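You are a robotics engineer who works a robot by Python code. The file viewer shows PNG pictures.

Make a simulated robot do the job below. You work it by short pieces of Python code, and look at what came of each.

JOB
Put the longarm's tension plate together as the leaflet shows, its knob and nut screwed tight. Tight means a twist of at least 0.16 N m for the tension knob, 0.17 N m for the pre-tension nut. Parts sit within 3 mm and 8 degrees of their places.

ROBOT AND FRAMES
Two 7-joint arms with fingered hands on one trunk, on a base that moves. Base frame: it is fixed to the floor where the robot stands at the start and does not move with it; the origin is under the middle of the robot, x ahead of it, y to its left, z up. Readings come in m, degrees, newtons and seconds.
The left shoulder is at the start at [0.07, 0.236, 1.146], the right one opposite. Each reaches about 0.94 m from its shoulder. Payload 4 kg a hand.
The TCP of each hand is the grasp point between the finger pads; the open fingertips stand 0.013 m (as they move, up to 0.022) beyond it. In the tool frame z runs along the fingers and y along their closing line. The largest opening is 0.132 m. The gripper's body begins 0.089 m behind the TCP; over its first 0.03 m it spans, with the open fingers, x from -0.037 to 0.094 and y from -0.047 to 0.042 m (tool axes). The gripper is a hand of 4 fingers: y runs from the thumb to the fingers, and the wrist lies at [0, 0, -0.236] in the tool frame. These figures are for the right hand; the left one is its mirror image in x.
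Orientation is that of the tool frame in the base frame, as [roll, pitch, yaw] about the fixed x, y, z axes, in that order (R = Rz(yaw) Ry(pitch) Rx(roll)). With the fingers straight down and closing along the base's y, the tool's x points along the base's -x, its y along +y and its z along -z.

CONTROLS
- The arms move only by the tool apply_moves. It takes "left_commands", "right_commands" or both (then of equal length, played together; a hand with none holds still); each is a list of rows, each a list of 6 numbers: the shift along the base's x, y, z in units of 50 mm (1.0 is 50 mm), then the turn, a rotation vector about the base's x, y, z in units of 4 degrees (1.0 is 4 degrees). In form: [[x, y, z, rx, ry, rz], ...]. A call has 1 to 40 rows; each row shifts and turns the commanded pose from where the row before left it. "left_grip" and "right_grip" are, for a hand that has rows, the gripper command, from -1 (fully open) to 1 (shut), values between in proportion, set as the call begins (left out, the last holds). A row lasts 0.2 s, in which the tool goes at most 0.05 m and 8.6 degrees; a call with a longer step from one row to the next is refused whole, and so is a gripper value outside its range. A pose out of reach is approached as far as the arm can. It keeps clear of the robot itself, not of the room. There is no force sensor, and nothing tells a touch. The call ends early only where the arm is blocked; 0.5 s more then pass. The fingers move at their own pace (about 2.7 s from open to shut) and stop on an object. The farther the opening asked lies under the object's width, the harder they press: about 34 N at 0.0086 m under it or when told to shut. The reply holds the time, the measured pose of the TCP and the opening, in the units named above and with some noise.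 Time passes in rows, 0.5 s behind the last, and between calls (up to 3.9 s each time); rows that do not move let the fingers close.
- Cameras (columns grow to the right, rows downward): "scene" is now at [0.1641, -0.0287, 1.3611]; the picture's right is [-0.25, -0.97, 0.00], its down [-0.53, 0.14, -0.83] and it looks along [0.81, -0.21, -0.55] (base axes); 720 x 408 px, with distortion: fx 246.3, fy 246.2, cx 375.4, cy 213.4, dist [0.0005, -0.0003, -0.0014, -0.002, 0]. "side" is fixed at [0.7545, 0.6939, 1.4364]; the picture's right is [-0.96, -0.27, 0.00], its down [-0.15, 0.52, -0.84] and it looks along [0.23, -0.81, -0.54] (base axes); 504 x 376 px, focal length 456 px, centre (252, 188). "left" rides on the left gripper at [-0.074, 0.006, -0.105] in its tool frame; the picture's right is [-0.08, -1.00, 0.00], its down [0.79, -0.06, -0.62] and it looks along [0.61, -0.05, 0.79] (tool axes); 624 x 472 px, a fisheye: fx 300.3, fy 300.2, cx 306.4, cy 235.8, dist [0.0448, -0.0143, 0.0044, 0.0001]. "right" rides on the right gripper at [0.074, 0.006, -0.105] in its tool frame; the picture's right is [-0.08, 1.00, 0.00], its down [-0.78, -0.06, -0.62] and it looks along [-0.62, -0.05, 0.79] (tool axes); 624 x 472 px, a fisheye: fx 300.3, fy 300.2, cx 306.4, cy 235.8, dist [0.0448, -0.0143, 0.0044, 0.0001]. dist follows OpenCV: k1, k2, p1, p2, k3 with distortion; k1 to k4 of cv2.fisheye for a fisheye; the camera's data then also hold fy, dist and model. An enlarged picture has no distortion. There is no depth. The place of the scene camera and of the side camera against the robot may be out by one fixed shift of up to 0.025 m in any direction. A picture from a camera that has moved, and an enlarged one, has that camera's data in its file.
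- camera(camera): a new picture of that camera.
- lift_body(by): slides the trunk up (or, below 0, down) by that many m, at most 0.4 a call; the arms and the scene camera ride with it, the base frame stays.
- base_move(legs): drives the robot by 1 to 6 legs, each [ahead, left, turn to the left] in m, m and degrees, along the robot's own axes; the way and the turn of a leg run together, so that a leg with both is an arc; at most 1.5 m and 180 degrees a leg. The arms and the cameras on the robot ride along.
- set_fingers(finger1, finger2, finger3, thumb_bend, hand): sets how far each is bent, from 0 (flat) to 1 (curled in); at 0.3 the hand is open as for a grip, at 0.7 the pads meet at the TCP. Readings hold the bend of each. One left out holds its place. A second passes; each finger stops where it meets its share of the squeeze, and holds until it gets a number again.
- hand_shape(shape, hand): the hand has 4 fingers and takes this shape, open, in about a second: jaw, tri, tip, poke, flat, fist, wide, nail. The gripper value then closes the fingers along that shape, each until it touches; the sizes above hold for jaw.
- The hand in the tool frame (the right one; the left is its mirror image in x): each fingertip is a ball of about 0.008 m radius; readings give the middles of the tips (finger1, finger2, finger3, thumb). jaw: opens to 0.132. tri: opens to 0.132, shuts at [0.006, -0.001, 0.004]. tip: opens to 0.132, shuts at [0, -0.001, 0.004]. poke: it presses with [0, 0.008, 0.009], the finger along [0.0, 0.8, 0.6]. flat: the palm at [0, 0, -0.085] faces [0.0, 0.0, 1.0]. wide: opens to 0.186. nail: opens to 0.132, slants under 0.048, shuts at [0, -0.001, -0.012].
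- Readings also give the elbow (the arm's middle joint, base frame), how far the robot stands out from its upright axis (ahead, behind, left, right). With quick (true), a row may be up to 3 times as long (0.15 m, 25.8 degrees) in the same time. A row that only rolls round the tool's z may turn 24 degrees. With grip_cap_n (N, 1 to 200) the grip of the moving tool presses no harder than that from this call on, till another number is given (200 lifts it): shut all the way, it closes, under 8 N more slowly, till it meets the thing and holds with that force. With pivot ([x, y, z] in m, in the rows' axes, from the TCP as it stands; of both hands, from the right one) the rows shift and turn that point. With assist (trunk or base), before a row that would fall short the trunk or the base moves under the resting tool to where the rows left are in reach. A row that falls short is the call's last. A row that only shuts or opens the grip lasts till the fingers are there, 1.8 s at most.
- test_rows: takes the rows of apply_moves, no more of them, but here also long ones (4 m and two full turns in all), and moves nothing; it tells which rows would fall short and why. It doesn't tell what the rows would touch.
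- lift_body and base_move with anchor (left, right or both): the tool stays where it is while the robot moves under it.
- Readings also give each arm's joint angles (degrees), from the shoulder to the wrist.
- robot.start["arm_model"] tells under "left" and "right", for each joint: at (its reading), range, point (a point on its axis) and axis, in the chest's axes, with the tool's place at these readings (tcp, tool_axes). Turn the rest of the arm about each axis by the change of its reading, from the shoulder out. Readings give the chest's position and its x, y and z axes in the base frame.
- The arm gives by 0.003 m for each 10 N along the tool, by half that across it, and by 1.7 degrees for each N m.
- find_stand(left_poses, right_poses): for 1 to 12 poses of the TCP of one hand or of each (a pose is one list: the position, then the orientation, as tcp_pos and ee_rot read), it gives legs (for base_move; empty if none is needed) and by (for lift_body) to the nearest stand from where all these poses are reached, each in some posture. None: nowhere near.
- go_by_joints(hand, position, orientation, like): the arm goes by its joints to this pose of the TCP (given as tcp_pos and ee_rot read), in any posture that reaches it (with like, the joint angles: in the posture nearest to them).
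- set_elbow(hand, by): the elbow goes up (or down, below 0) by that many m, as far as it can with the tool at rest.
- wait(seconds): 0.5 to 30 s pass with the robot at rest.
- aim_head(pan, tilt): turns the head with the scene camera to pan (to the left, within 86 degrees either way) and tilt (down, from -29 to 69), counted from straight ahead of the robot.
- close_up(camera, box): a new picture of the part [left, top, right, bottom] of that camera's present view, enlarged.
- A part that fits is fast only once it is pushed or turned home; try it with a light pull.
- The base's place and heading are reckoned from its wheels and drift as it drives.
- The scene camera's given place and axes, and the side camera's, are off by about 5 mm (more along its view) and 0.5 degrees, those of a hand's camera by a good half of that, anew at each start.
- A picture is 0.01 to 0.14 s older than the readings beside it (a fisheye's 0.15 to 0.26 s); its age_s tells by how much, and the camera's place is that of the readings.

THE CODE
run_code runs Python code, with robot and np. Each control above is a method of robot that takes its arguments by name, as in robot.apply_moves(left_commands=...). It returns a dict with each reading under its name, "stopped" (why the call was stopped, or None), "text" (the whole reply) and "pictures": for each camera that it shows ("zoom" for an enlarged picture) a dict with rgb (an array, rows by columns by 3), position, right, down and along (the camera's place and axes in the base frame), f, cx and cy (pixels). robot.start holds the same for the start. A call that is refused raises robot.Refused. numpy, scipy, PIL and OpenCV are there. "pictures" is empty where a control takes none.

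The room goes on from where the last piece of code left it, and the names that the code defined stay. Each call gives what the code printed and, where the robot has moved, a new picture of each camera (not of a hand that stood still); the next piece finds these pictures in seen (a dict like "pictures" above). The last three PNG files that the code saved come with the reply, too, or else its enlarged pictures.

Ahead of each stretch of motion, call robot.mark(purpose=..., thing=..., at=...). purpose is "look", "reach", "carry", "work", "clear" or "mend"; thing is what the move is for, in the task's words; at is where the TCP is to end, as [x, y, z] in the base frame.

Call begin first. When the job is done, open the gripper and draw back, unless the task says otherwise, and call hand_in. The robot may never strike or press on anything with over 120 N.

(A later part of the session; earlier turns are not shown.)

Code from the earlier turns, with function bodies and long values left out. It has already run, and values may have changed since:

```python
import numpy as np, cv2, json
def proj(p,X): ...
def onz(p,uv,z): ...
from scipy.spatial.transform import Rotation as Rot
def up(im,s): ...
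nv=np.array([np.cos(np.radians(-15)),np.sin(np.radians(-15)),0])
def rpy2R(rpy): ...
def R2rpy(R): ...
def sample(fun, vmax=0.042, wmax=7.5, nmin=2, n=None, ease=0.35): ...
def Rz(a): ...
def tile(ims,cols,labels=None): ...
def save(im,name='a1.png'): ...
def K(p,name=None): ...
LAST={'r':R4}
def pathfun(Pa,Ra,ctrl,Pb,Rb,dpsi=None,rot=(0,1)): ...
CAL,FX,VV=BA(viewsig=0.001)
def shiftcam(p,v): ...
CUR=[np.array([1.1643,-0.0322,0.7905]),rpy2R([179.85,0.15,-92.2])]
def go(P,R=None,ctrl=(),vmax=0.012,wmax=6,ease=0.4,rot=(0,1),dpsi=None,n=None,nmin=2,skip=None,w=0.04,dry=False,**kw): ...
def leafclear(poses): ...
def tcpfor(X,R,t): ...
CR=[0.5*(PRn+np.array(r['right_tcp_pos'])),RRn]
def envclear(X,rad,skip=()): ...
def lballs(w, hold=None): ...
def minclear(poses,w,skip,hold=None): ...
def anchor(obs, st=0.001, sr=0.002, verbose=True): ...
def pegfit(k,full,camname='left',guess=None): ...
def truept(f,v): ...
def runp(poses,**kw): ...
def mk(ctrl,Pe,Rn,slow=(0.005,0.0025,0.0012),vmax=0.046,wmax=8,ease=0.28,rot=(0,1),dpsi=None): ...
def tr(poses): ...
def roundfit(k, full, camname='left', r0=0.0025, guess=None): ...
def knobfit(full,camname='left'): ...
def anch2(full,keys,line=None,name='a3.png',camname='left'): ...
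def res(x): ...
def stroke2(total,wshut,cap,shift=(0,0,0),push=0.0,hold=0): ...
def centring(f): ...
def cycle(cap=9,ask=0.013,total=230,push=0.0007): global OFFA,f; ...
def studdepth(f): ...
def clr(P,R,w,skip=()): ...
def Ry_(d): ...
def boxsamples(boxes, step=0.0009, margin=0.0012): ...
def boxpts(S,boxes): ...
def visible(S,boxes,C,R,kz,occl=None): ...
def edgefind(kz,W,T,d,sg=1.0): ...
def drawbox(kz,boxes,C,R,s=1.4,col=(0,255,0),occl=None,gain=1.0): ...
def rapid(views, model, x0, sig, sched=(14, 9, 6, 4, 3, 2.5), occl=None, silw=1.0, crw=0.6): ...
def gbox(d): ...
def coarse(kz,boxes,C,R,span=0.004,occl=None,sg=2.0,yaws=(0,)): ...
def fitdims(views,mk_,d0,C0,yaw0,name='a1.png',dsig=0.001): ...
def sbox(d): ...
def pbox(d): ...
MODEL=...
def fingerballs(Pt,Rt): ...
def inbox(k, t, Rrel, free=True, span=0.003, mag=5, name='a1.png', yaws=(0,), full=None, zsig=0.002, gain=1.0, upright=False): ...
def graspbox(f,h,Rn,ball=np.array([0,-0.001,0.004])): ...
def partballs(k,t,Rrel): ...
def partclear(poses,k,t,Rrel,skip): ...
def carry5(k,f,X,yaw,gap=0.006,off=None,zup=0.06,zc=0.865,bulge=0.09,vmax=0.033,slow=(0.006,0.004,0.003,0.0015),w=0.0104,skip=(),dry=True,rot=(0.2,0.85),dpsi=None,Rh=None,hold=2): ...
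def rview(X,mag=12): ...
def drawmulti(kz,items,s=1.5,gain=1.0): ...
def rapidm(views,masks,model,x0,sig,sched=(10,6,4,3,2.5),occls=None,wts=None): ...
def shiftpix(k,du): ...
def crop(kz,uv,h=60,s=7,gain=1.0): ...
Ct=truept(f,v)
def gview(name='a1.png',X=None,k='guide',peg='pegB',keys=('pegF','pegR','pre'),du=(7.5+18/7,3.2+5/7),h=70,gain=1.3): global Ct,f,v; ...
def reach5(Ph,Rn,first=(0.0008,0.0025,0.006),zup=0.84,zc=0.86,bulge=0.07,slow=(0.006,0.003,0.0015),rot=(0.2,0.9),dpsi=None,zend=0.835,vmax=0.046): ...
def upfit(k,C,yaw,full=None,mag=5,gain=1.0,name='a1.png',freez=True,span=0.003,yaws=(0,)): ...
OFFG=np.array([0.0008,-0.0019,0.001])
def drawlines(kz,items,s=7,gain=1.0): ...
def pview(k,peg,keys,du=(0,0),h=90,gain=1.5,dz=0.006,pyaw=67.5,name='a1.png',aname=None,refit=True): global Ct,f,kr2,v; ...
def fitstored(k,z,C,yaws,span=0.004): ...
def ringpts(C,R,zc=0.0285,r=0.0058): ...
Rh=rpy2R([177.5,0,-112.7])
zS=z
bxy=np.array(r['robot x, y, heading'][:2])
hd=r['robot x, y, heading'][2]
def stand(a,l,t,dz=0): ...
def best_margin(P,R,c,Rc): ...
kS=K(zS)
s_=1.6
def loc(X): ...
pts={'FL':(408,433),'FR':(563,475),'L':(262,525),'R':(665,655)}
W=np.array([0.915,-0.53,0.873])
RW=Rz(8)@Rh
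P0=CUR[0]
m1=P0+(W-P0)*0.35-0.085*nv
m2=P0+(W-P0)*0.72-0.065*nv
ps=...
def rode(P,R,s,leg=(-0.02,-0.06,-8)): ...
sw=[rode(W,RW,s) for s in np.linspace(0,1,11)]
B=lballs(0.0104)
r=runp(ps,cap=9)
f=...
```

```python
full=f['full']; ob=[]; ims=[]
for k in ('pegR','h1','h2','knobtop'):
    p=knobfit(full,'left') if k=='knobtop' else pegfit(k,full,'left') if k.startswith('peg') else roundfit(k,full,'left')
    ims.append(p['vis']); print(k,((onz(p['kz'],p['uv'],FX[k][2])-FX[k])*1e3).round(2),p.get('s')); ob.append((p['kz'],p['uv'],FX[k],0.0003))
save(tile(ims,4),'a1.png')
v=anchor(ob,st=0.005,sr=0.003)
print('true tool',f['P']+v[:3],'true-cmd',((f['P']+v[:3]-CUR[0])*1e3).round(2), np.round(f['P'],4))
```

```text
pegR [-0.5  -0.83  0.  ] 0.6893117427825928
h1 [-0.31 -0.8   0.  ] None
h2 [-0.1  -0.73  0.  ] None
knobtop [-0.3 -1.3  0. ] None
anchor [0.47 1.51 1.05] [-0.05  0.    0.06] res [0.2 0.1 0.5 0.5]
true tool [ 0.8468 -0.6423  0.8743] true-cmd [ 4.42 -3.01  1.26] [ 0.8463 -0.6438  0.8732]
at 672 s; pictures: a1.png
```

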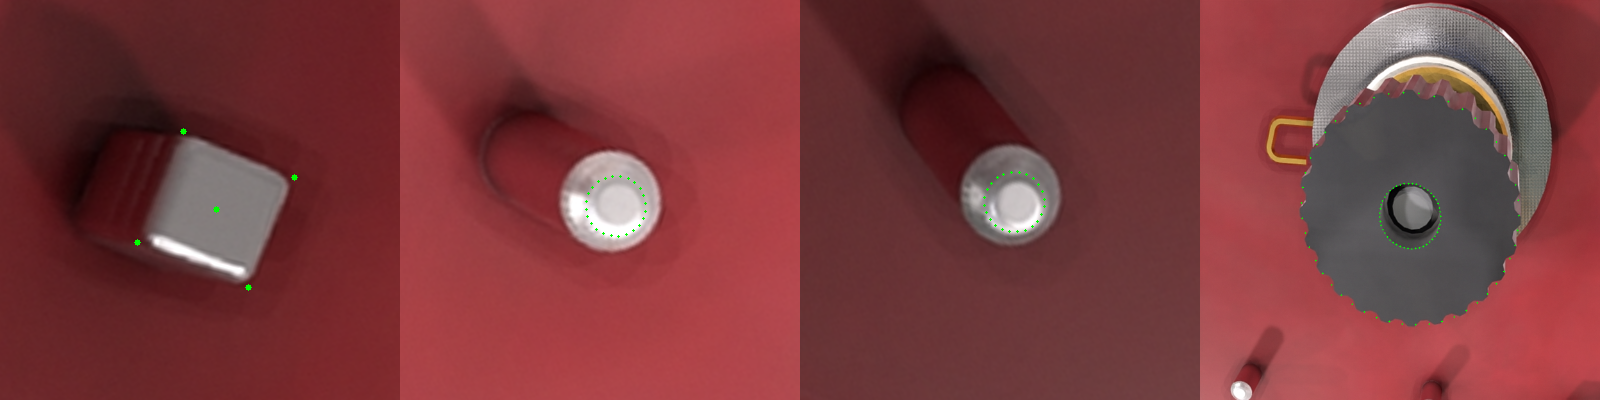

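```python
CUR[0]=f['P']+v[:3]-OFFG; tP=np.array([0.0002,-0.0017,0.0158])
Rh=rpy2R([177.5,0,-113.0]); Pe=tcpfor(FX['pegR']+[0,0,0.0065],Rh,tP)-OFFG
ps=mk([np.r_[CUR[0][:2]*0.3+Pe[:2]*0.7,0.862],np.r_[Pe[:2],0.845],np.r_[Pe[:2],0.825]],Pe,Rh,slow=(0.006,0.004,0.002),vmax=0.022,ease=0.35)
c=minclear(ps,0.0104,('pegR',)); pc=partclear(ps,'pig',tP,f['Rrel'],('pegR',)); print(len(ps),c,pc,tr(ps))
if c[0]>0.003 and pc[0]>0.003:
    r=runp(ps,hold=2)
    f=inbox('pig',tP,f['Rrel'])
    save(up(f['full']['rgb'],1.6),'a2.png')
```

```text
10 (0.0118, 'h1') (0.0125, 'plate') every row is in reach
rows 11 t 674.2 stopped None P [ 0.8586 -0.6755  0.7917] err mm [ 2.11 -2.71  0.61] rpy [ 177.69    0.14 -112.6 ] w 0.0101 tips [-0.0003, 0.0117, 0.0052] [-0.0002, -0.0142, 0.0028] q [102.1, -10.5, -114.3, 77.7, -66.5, 19.3, -0.9]
pig base in tool [ 0.0015 -0.0018  0.018 ] yaw in tool 179.2 world yaw 68.2 n [-0.9 -1.8] C [ 0.8591 -0.6772  0.7736] score 0.63 res 0.2
at 674 s; pictures: scene, right, left, side, a1.png, a2.png
```

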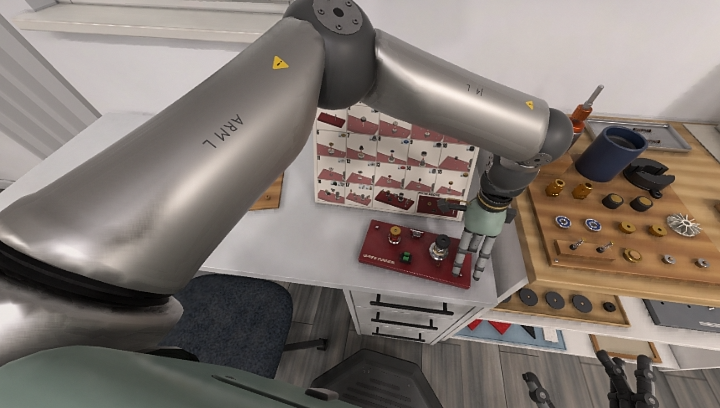

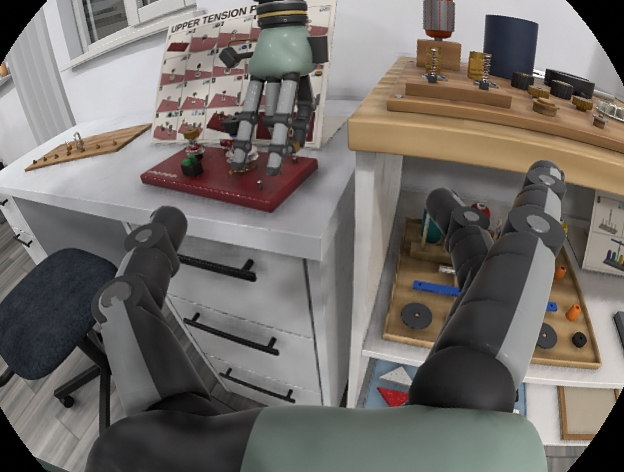

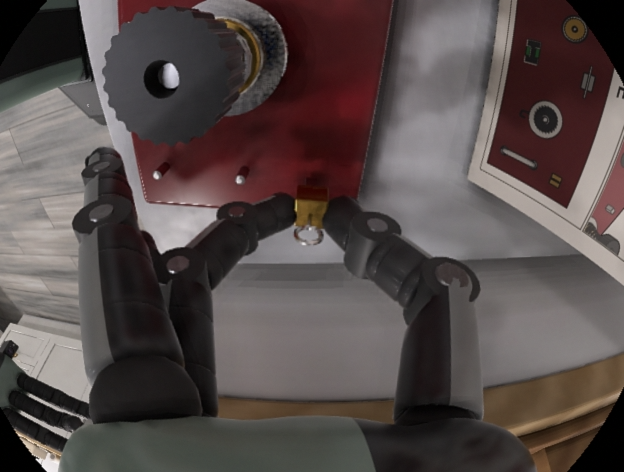

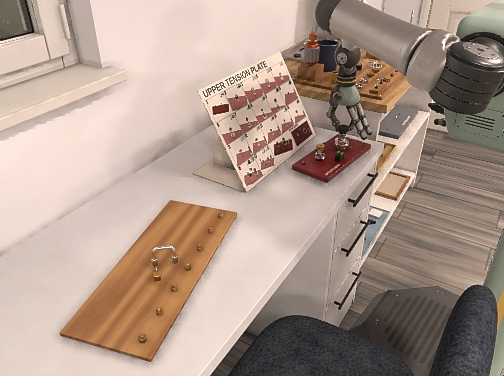

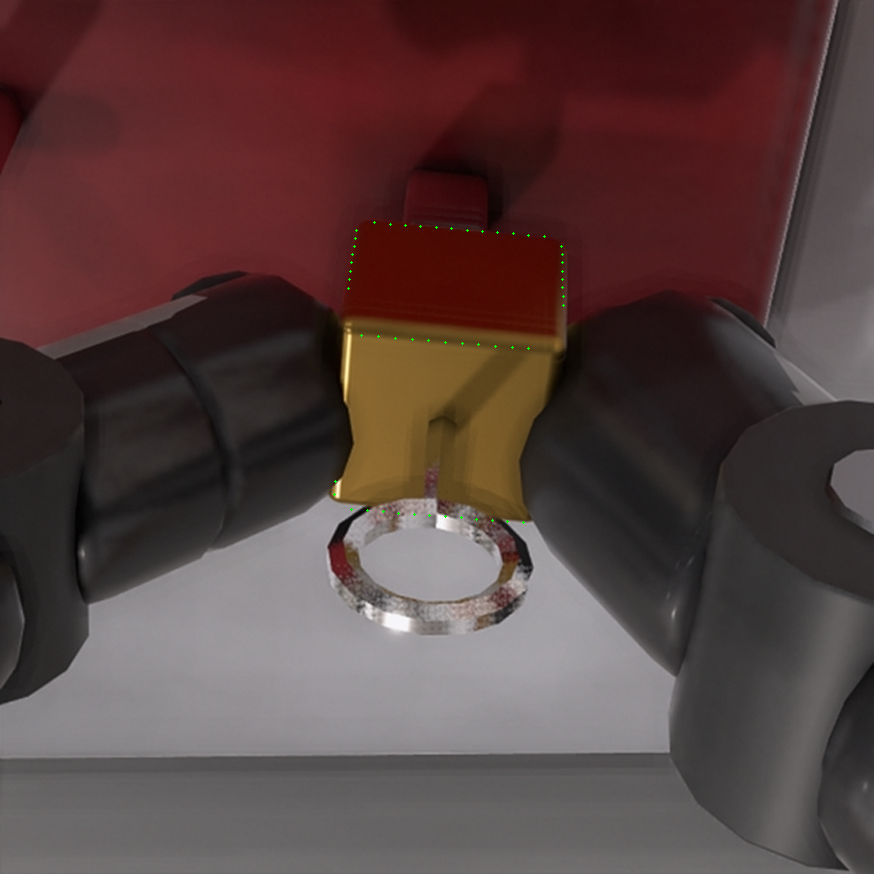

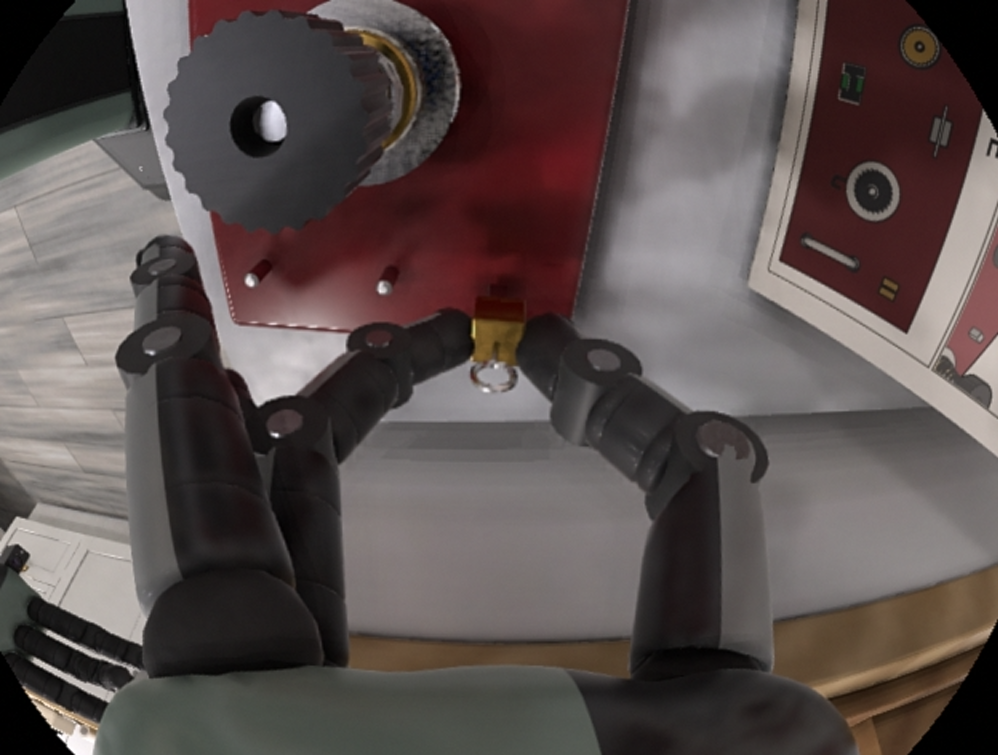

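```python
MODEL['pig']=[(0,0,0,0.0138,0.0138,0.0139)]
f=inbox('pig',tP,f['Rrel'],name=None)
pview('pig','pegR',('h1','h2','knobtop'),h=100,gain=1.4,aname='a2.png',refit=False,dz=0.01)
```

```text
pig base in tool [ 0.0007 -0.0018  0.0168] yaw in tool 179.0 world yaw 68.4 n [-1.5 -1.5] C [ 0.8594 -0.6765  0.7748] score 0.67 res 0.15
anchor [-0.79 -0.27  0.54] [-0.    0.01  0.  ] res [0.2 0.3 0.1]
d mm (from seat) [ 0.44 -1.58 13.86] true-cmd [ 1.32 -2.98  1.15]
px/mm 27.4
at 674 s; pictures: a2.png, a1.png
```

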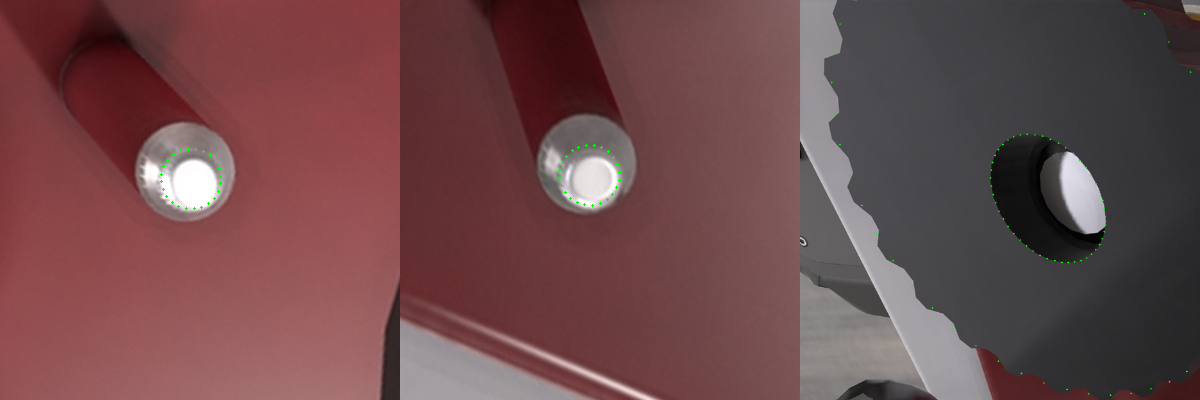

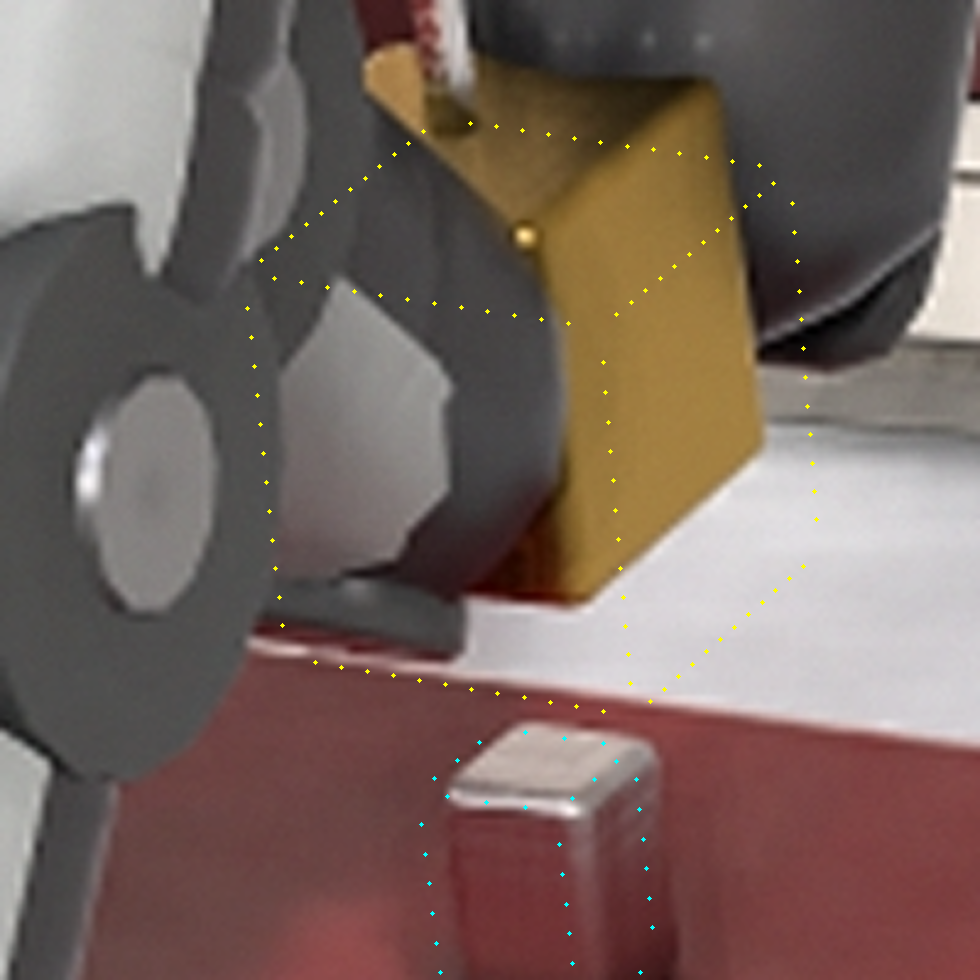

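```python
def pegshift(kr,peg,model='peg',mask=None):
    C=np.r_[FX[peg][:2],0.7615]; best=None
    q=kr
    for it in range(2):
        rt=np.array(kr['right']); dn=np.array(kr['down'])
        m=lambda x,i:(MODEL[model],C+rt*x[0]+dn*x[1],Rz(67.5))
        x,e,n=rapidm([q],[mask],m,np.zeros(2),[0.002,0.002],sched=(7,5,3,2.5))
        du=np.array(proj(q,m(x,0)[1]))-np.array(proj(q,C)); q=shiftpix(q,du)
    return q,np.array([q['cx']-kr['cx'],q['cy']-kr['cy']])
kr=rview(FX['pegR']+[0,0,0.008],16); kr2=shiftpix(kr,(22/4.9,-2/4.9))
kl=shiftcam(f['kz'],v); Ptr=f['P']+v[:3]; oc=fingerballs(Ptr,f['R'])
C0=Ct+0.0045*np.array([0.2,0.48,0.85]); R0=Rz(68)
# right view: only the right side face and the near bottom edge are free of the finger
def mk_r(uv,X): return (X[:,0]<-0.0035)
model=lambda x,i:([(0,0,0,x[6],x[6],x[7])],C0+x[:3],Rot.from_rotvec(np.radians(x[3:6])).as_matrix()@R0)
x,e,n=rapidm([kl,kr2],[None,mk_r],model,np.r_[np.zeros(6),0.0137,0.0137],[0.002]*3+[3,3,3,0.0005,0.0005],sched=(8,6,4,3,2.5),occls=[oc,None],wts=[1,2])
bx,Cj,Rj=model(x,0); print(x.round(4),e,n,'d',((Cj-np.r_[FX['pegR'][:2],0.7615])*1e3).round(2),'n',np.degrees(Rj[:2,2]).round(1),'t',f['R'].T@(Cj-Ptr))
q=crop(kr2,proj(kr2,FX['pegR']+[0,0,0.012]),110); s_=490/110
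im=drawlines(q,[(MODEL['peg'],np.r_[FX['pegR'][:2],0.7615],Rz(67.5),(0,255,255)),(bx,Cj,Rj,(255,255,0))],s=s_,gain=1.4)
for t_ in (r['left_fingertips'][1],r['left_fingertips'][3]):
    X=Ptr+f['R']@np.array(t_); u=np.array(proj(q,X))*s_; rr=np.linalg.norm(np.array(proj(q,X+0.008*np.array(q['right'])))*s_-u); cv2.circle(im,tuple(int(a) for a in u),int(rr),(255,0,0),1)
save(im,'a1.png'); save(drawbox(kl,bx,Cj,Rj,occl=oc),'a2.png')
```

```text
[-0.0004 -0.0004 -0.0005 -2.2852  0.1532  0.0707  0.0132  0.0133] 0.17970527809105774 [66, 54] d [ 0.98  0.22 17.21] n [0.2 2.3] t [-0.0011 -0.0015  0.0134]
at 674 s; pictures: a1.png, a2.png
```

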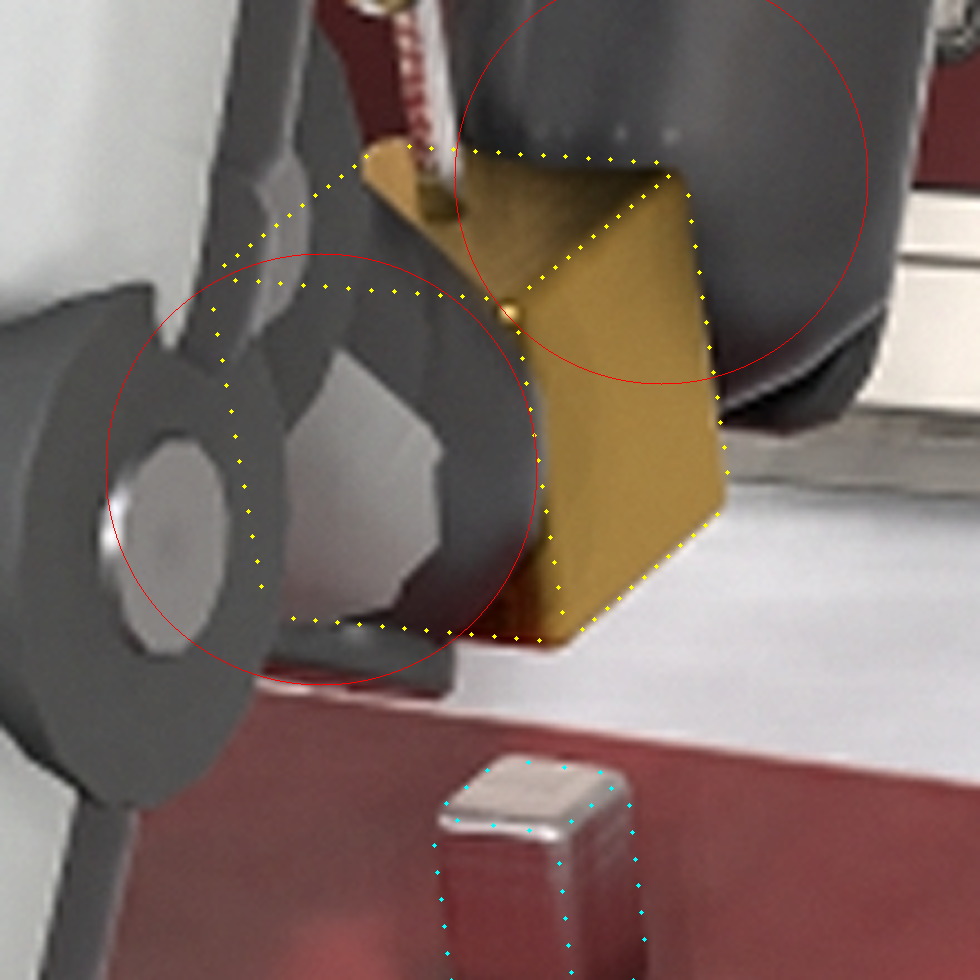

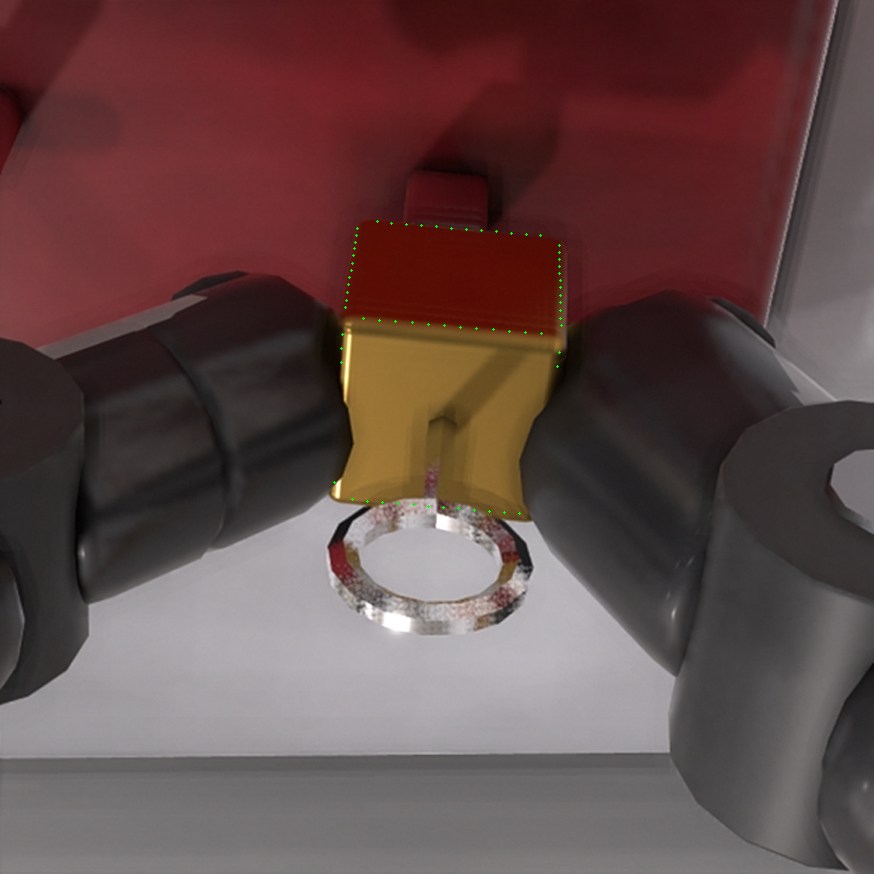

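```python
tP=f['R'].T@(Cj-Ptr); RrelP=f['R'].T@Rj; MODEL['pig']=[(0,0,0,0.0134,0.0134,0.0134)]
def jview(peg,keys,du,mask=mk_r,k='pig',h=110,gain=1.4,dz=0.008,hi=None):
    global f,v,Cj,Rj,tP,RrelP,kr2,Ptr
    f=inbox(k,tP,RrelP,name=None); v=anch2(f['full'],keys,None,name=None)
    kr=rview(FX[peg]+[0,0,0.008],16); kr2=shiftpix(kr,du)
    kl=shiftcam(f['kz'],v); Ptr=f['P']+v[:3]; oc=fingerballs(Ptr,f['R'])
    C0=truept(f,v); dr=C0-np.array(kl['position']); dr/=np.linalg.norm(dr)
    if hi is None: C0=C0+dr*((Ptr+f['R']@tP-C0)@dr)
    else: C0=C0+dr*((hi-C0[2])/dr[2])
    R0=f['R']@RrelP
    model=lambda x,i:(MODEL[k],C0+x[:3],Rot.from_rotvec(np.radians(x[3:6])).as_matrix()@R0)
    x,e,n=rapidm([kl,kr2],[None,mask],model,np.zeros(6),[0.002]*3+[3,3,3],sched=(8,6,4,3,2.5),occls=[oc,None],wts=[1,2])
    bx,Cj,Rj=model(x,0); tP=f['R'].T@(Cj-Ptr); RrelP=f['R'].T@Rj
    print('JOINT d',((Cj-np.r_[FX[peg][:2],0.7615])*1e3).round(2),'n',np.degrees(Rj[:2,2]).round(1),'yaw',round(np.degrees(np.arctan2(Rj[1,0],Rj[0,0])),1),'t',tP,'true-cmd',((Ptr-CUR[0])*1e3).round(2),round(e,2))
    q=crop(kr2,proj(kr2,FX[peg]+[0,0,dz]),h)
    save(drawlines(q,[(MODEL['peg'],np.r_[FX[peg][:2],0.7615],Rz(67.5),(0,255,255)),(bx,Cj,Rj,(255,255,0))],s=490/h,gain=gain),'a1.png'); save(drawbox(kl,bx,Cj,Rj,occl=oc),'a2.png')
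Rn=Rot.from_rotvec(np.radians([0.92,-0.38,-0.3])).as_matrix()@CUR[1]; B0=CUR[0]+CUR[1]@tP
r=go(B0+[-0.0008,-0.0009,-0.0065]-Rn@tP,Rn,vmax=0.003,hold=1)
jview('pegR',('h1','h2','knobtop'),(22/4.9,-2/4.9))
```

```text
rows 5 t 675.3 stopped None P [ 0.8565 -0.675   0.7852] err mm [ 0.95 -1.18  0.69] rpy [ 177.88    0.96 -113.16] w 0.0101 tips [-0.0003, 0.0117, 0.0052] [-0.0002, -0.0142, 0.0028] q [101.6, -11.5, -115.0, 77.0, -66.5, 19.0, -1.3]
pig base in tool [-0.0017 -0.0015  0.0121] yaw in tool 179.7 world yaw 67.3 n [0.  2.3] C [ 0.8583 -0.6737  0.7731] score 0.68 res 0.16
anchor [ 0.16 -0.55  0.86] [-0.01  0.01  0.  ] res [0.1 0.3 0.3]
JOINT d [ 0.01  0.48 11.17] n [-0.1  1.5] yaw 67.2 t [-0.0011 -0.0015  0.0134] true-cmd [ 1.11 -1.73  1.55] 0.24
at 675 s; pictures: scene, left, side, a1.png, a2.png
```

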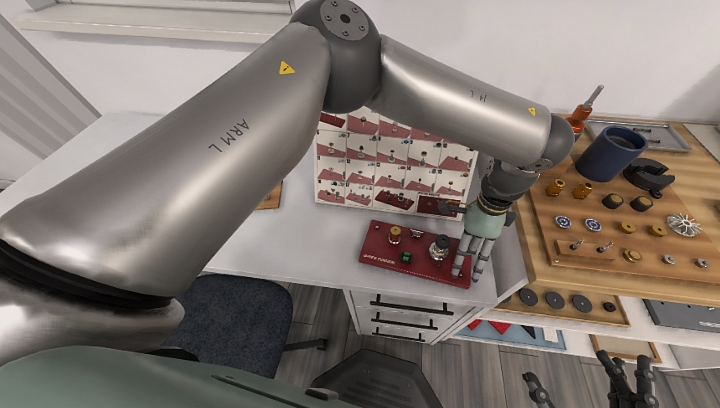

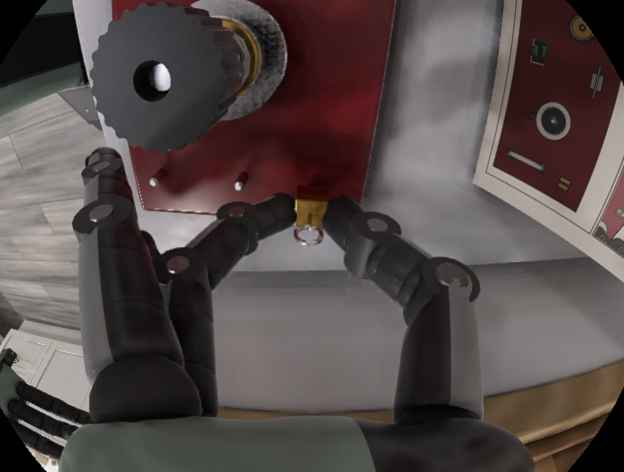

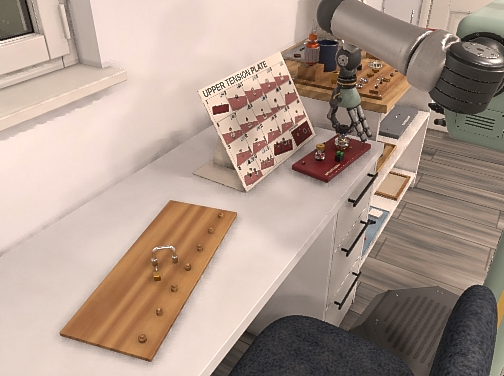

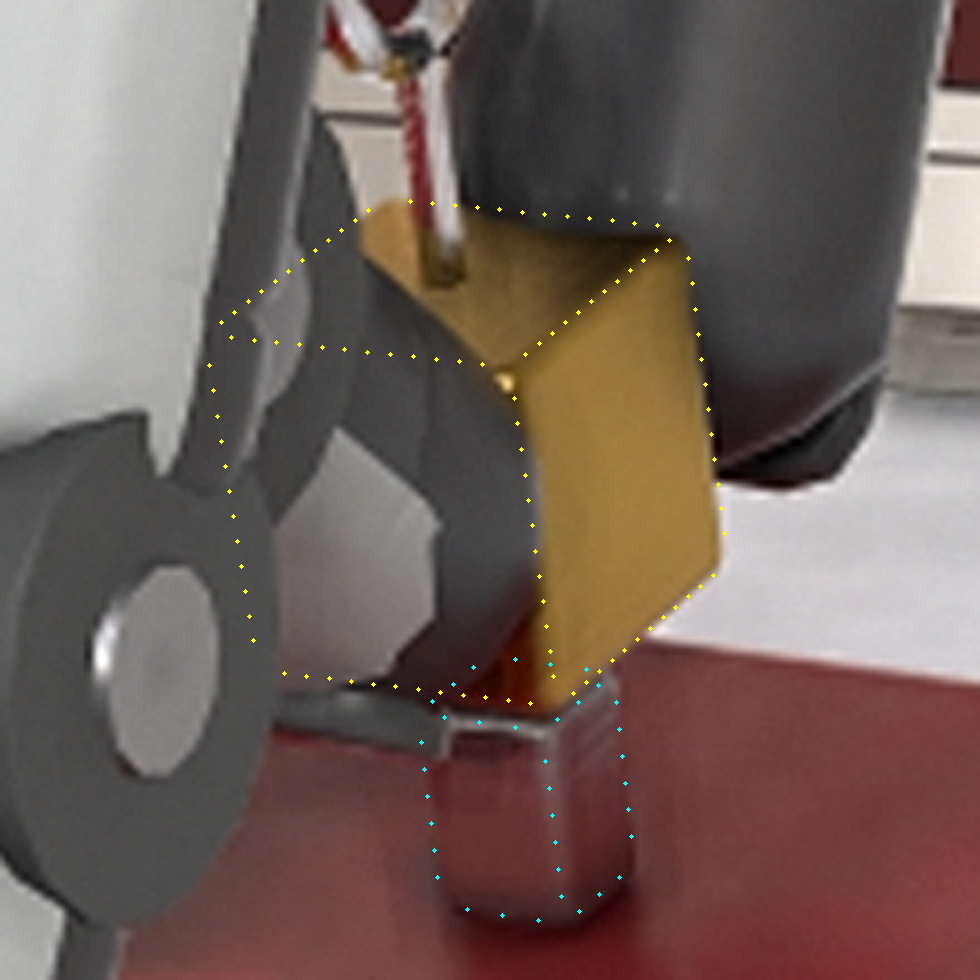

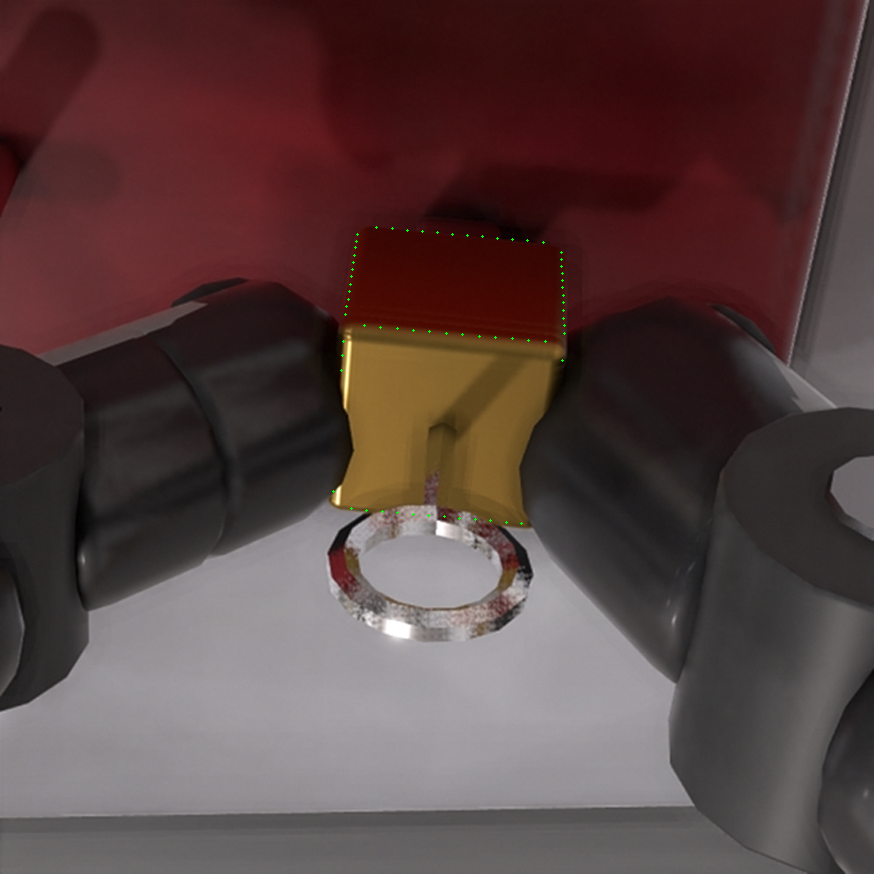

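```python
P0,R0=CUR[0].copy(),CUR[1].copy(); poses=[(P0,R0)]
for s,d in ((0.6,0.001),(1,0.0027),(1,0.0048),(1,0.0072),(1,0.0097),(1,0.012),(1,0.014),(1,0.0156),(1,0.0168)):
    poses.append((P0+np.array([0,-0.0004,0])*s-[0,0,d],R0))
robot.mark(purpose='work',thing='press the first pigtail guide home on its peg',at=[float(x) for x in poses[-1][0]])
r=runp(poses,hold=1,grip=1.0,cap=26)
jview('pegR',('h1','h2','knobtop'),(22/4.9,-2/4.9),dz=0.001)
```

```text
rows 10 t 677.4 stopped None P [ 0.858  -0.6765  0.774 ] err mm [ 2.44 -2.26  6.26] rpy [ 178.25    0.77 -112.98] w 0.0105 tips [-0.0003, 0.0117, 0.0052] [-0.0001, -0.0123, 0.0012] q [100.2, -12.0, -115.9, 75.9, -65.8, 18.1, -1.6]
pig base in tool [-0.0026 -0.0004  0.0094] yaw in tool 179.9 world yaw 67.2 n [0.3 2.7] C [ 0.8592 -0.6741  0.7646] score 0.67 res 0.15
anchor [-0.74 -0.21 -0.38] [-0.    0.02 -0.02] res [0.4 0.4 0.6]
JOINT d [-0.11 -0.28 -0.1 ] n [-0.1  1. ] yaw 69.2 t [-0.0013 -0.0006  0.0122] true-cmd [ 1.7  -2.47  5.88] 0.29
at 677 s; pictures: scene, left, side, a1.png, a2.png
```

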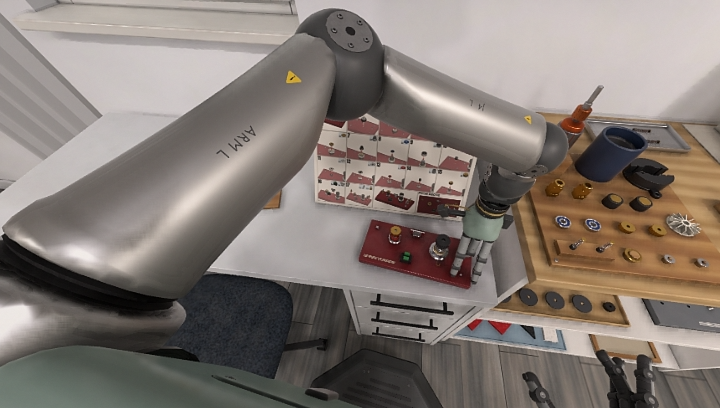

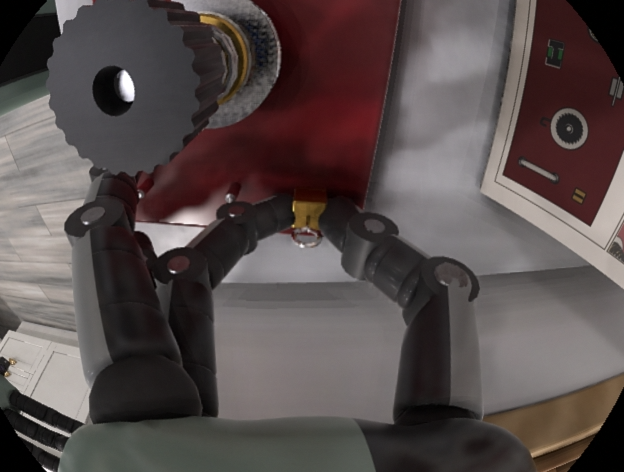

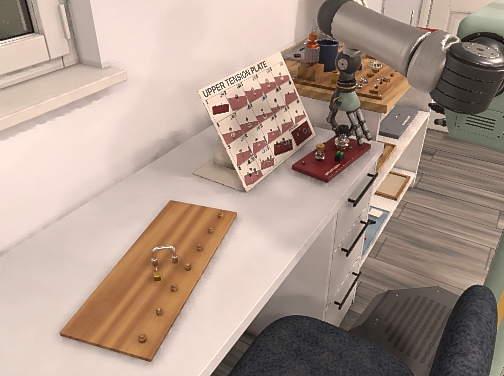

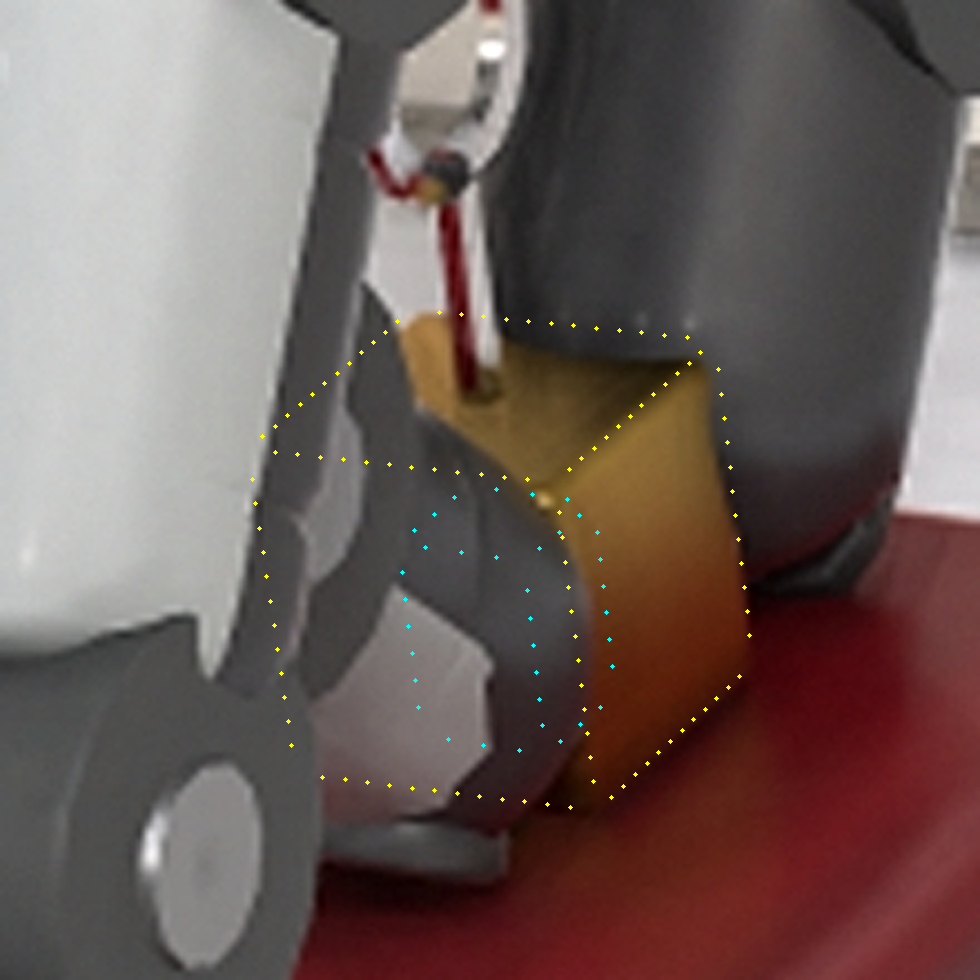

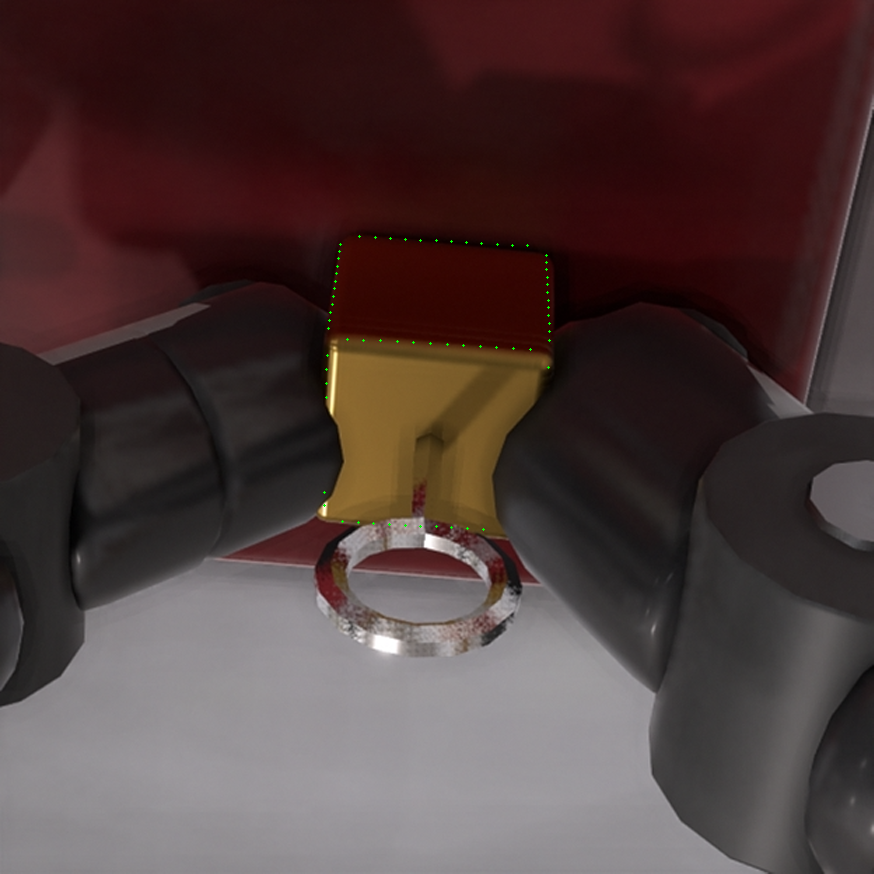

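```python
P0=CUR[0].copy(); R0=CUR[1]
robot.mark(purpose='work',thing='light pull on the first pigtail guide',at=[float(x) for x in P0+[0,0,0.0102]])
poses=[(P0,R0)]+[(P0+[0,0,d],R0) for d in (0.001,0.0022,0.0034,0.0043,0.0049,0.0054,0.006,0.0069,0.008,0.0092,0.0102)]
r=runp(poses,cap=3,hold=1)
tP=tP+[0,0,0.003]
jview('pegR',('h1','h2','knobtop'),(22/4.9,-2/4.9),dz=0.001)
print(r['left_fingertips'])
```

```text
rows 12 t 680.0 stopped None P [ 0.857  -0.6757  0.7781] err mm [ 1.41 -1.46  0.14] rpy [ 177.81    1.   -112.94] w 0.0083 tips [-0.0004, 0.0123, 0.006] [0.0004, -0.0156, 0.0039] q [100.8, -11.8, -115.4, 76.2, -66.3, 18.7, -1.6]
pig base in tool [-0.0027 -0.0017  0.0134] yaw in tool 179.2 world yaw 68.0 n [1.  2.4] C [ 0.8592 -0.6735  0.7647] score 0.64 res 0.16
anchor [-0.51 -0.47 -0.29] [-0.01  0.01 -0.01] res [0.4 0.1 0.4]
JOINT d [ 0.05 -0.12 -0.19] n [0.8 0.5] yaw 67.2 t [-0.0011 -0.0019  0.0164] true-cmd [ 0.9  -1.93 -0.15] 0.22
[[-0.0231, 0.0899, -0.0033], [-0.0004, 0.0123, 0.006], [0.0227, 0.0911, -0.0026], [0.0004, -0.0156, 0.0039]]
at 680 s; pictures: scene, left, side, a1.png, a2.png
```

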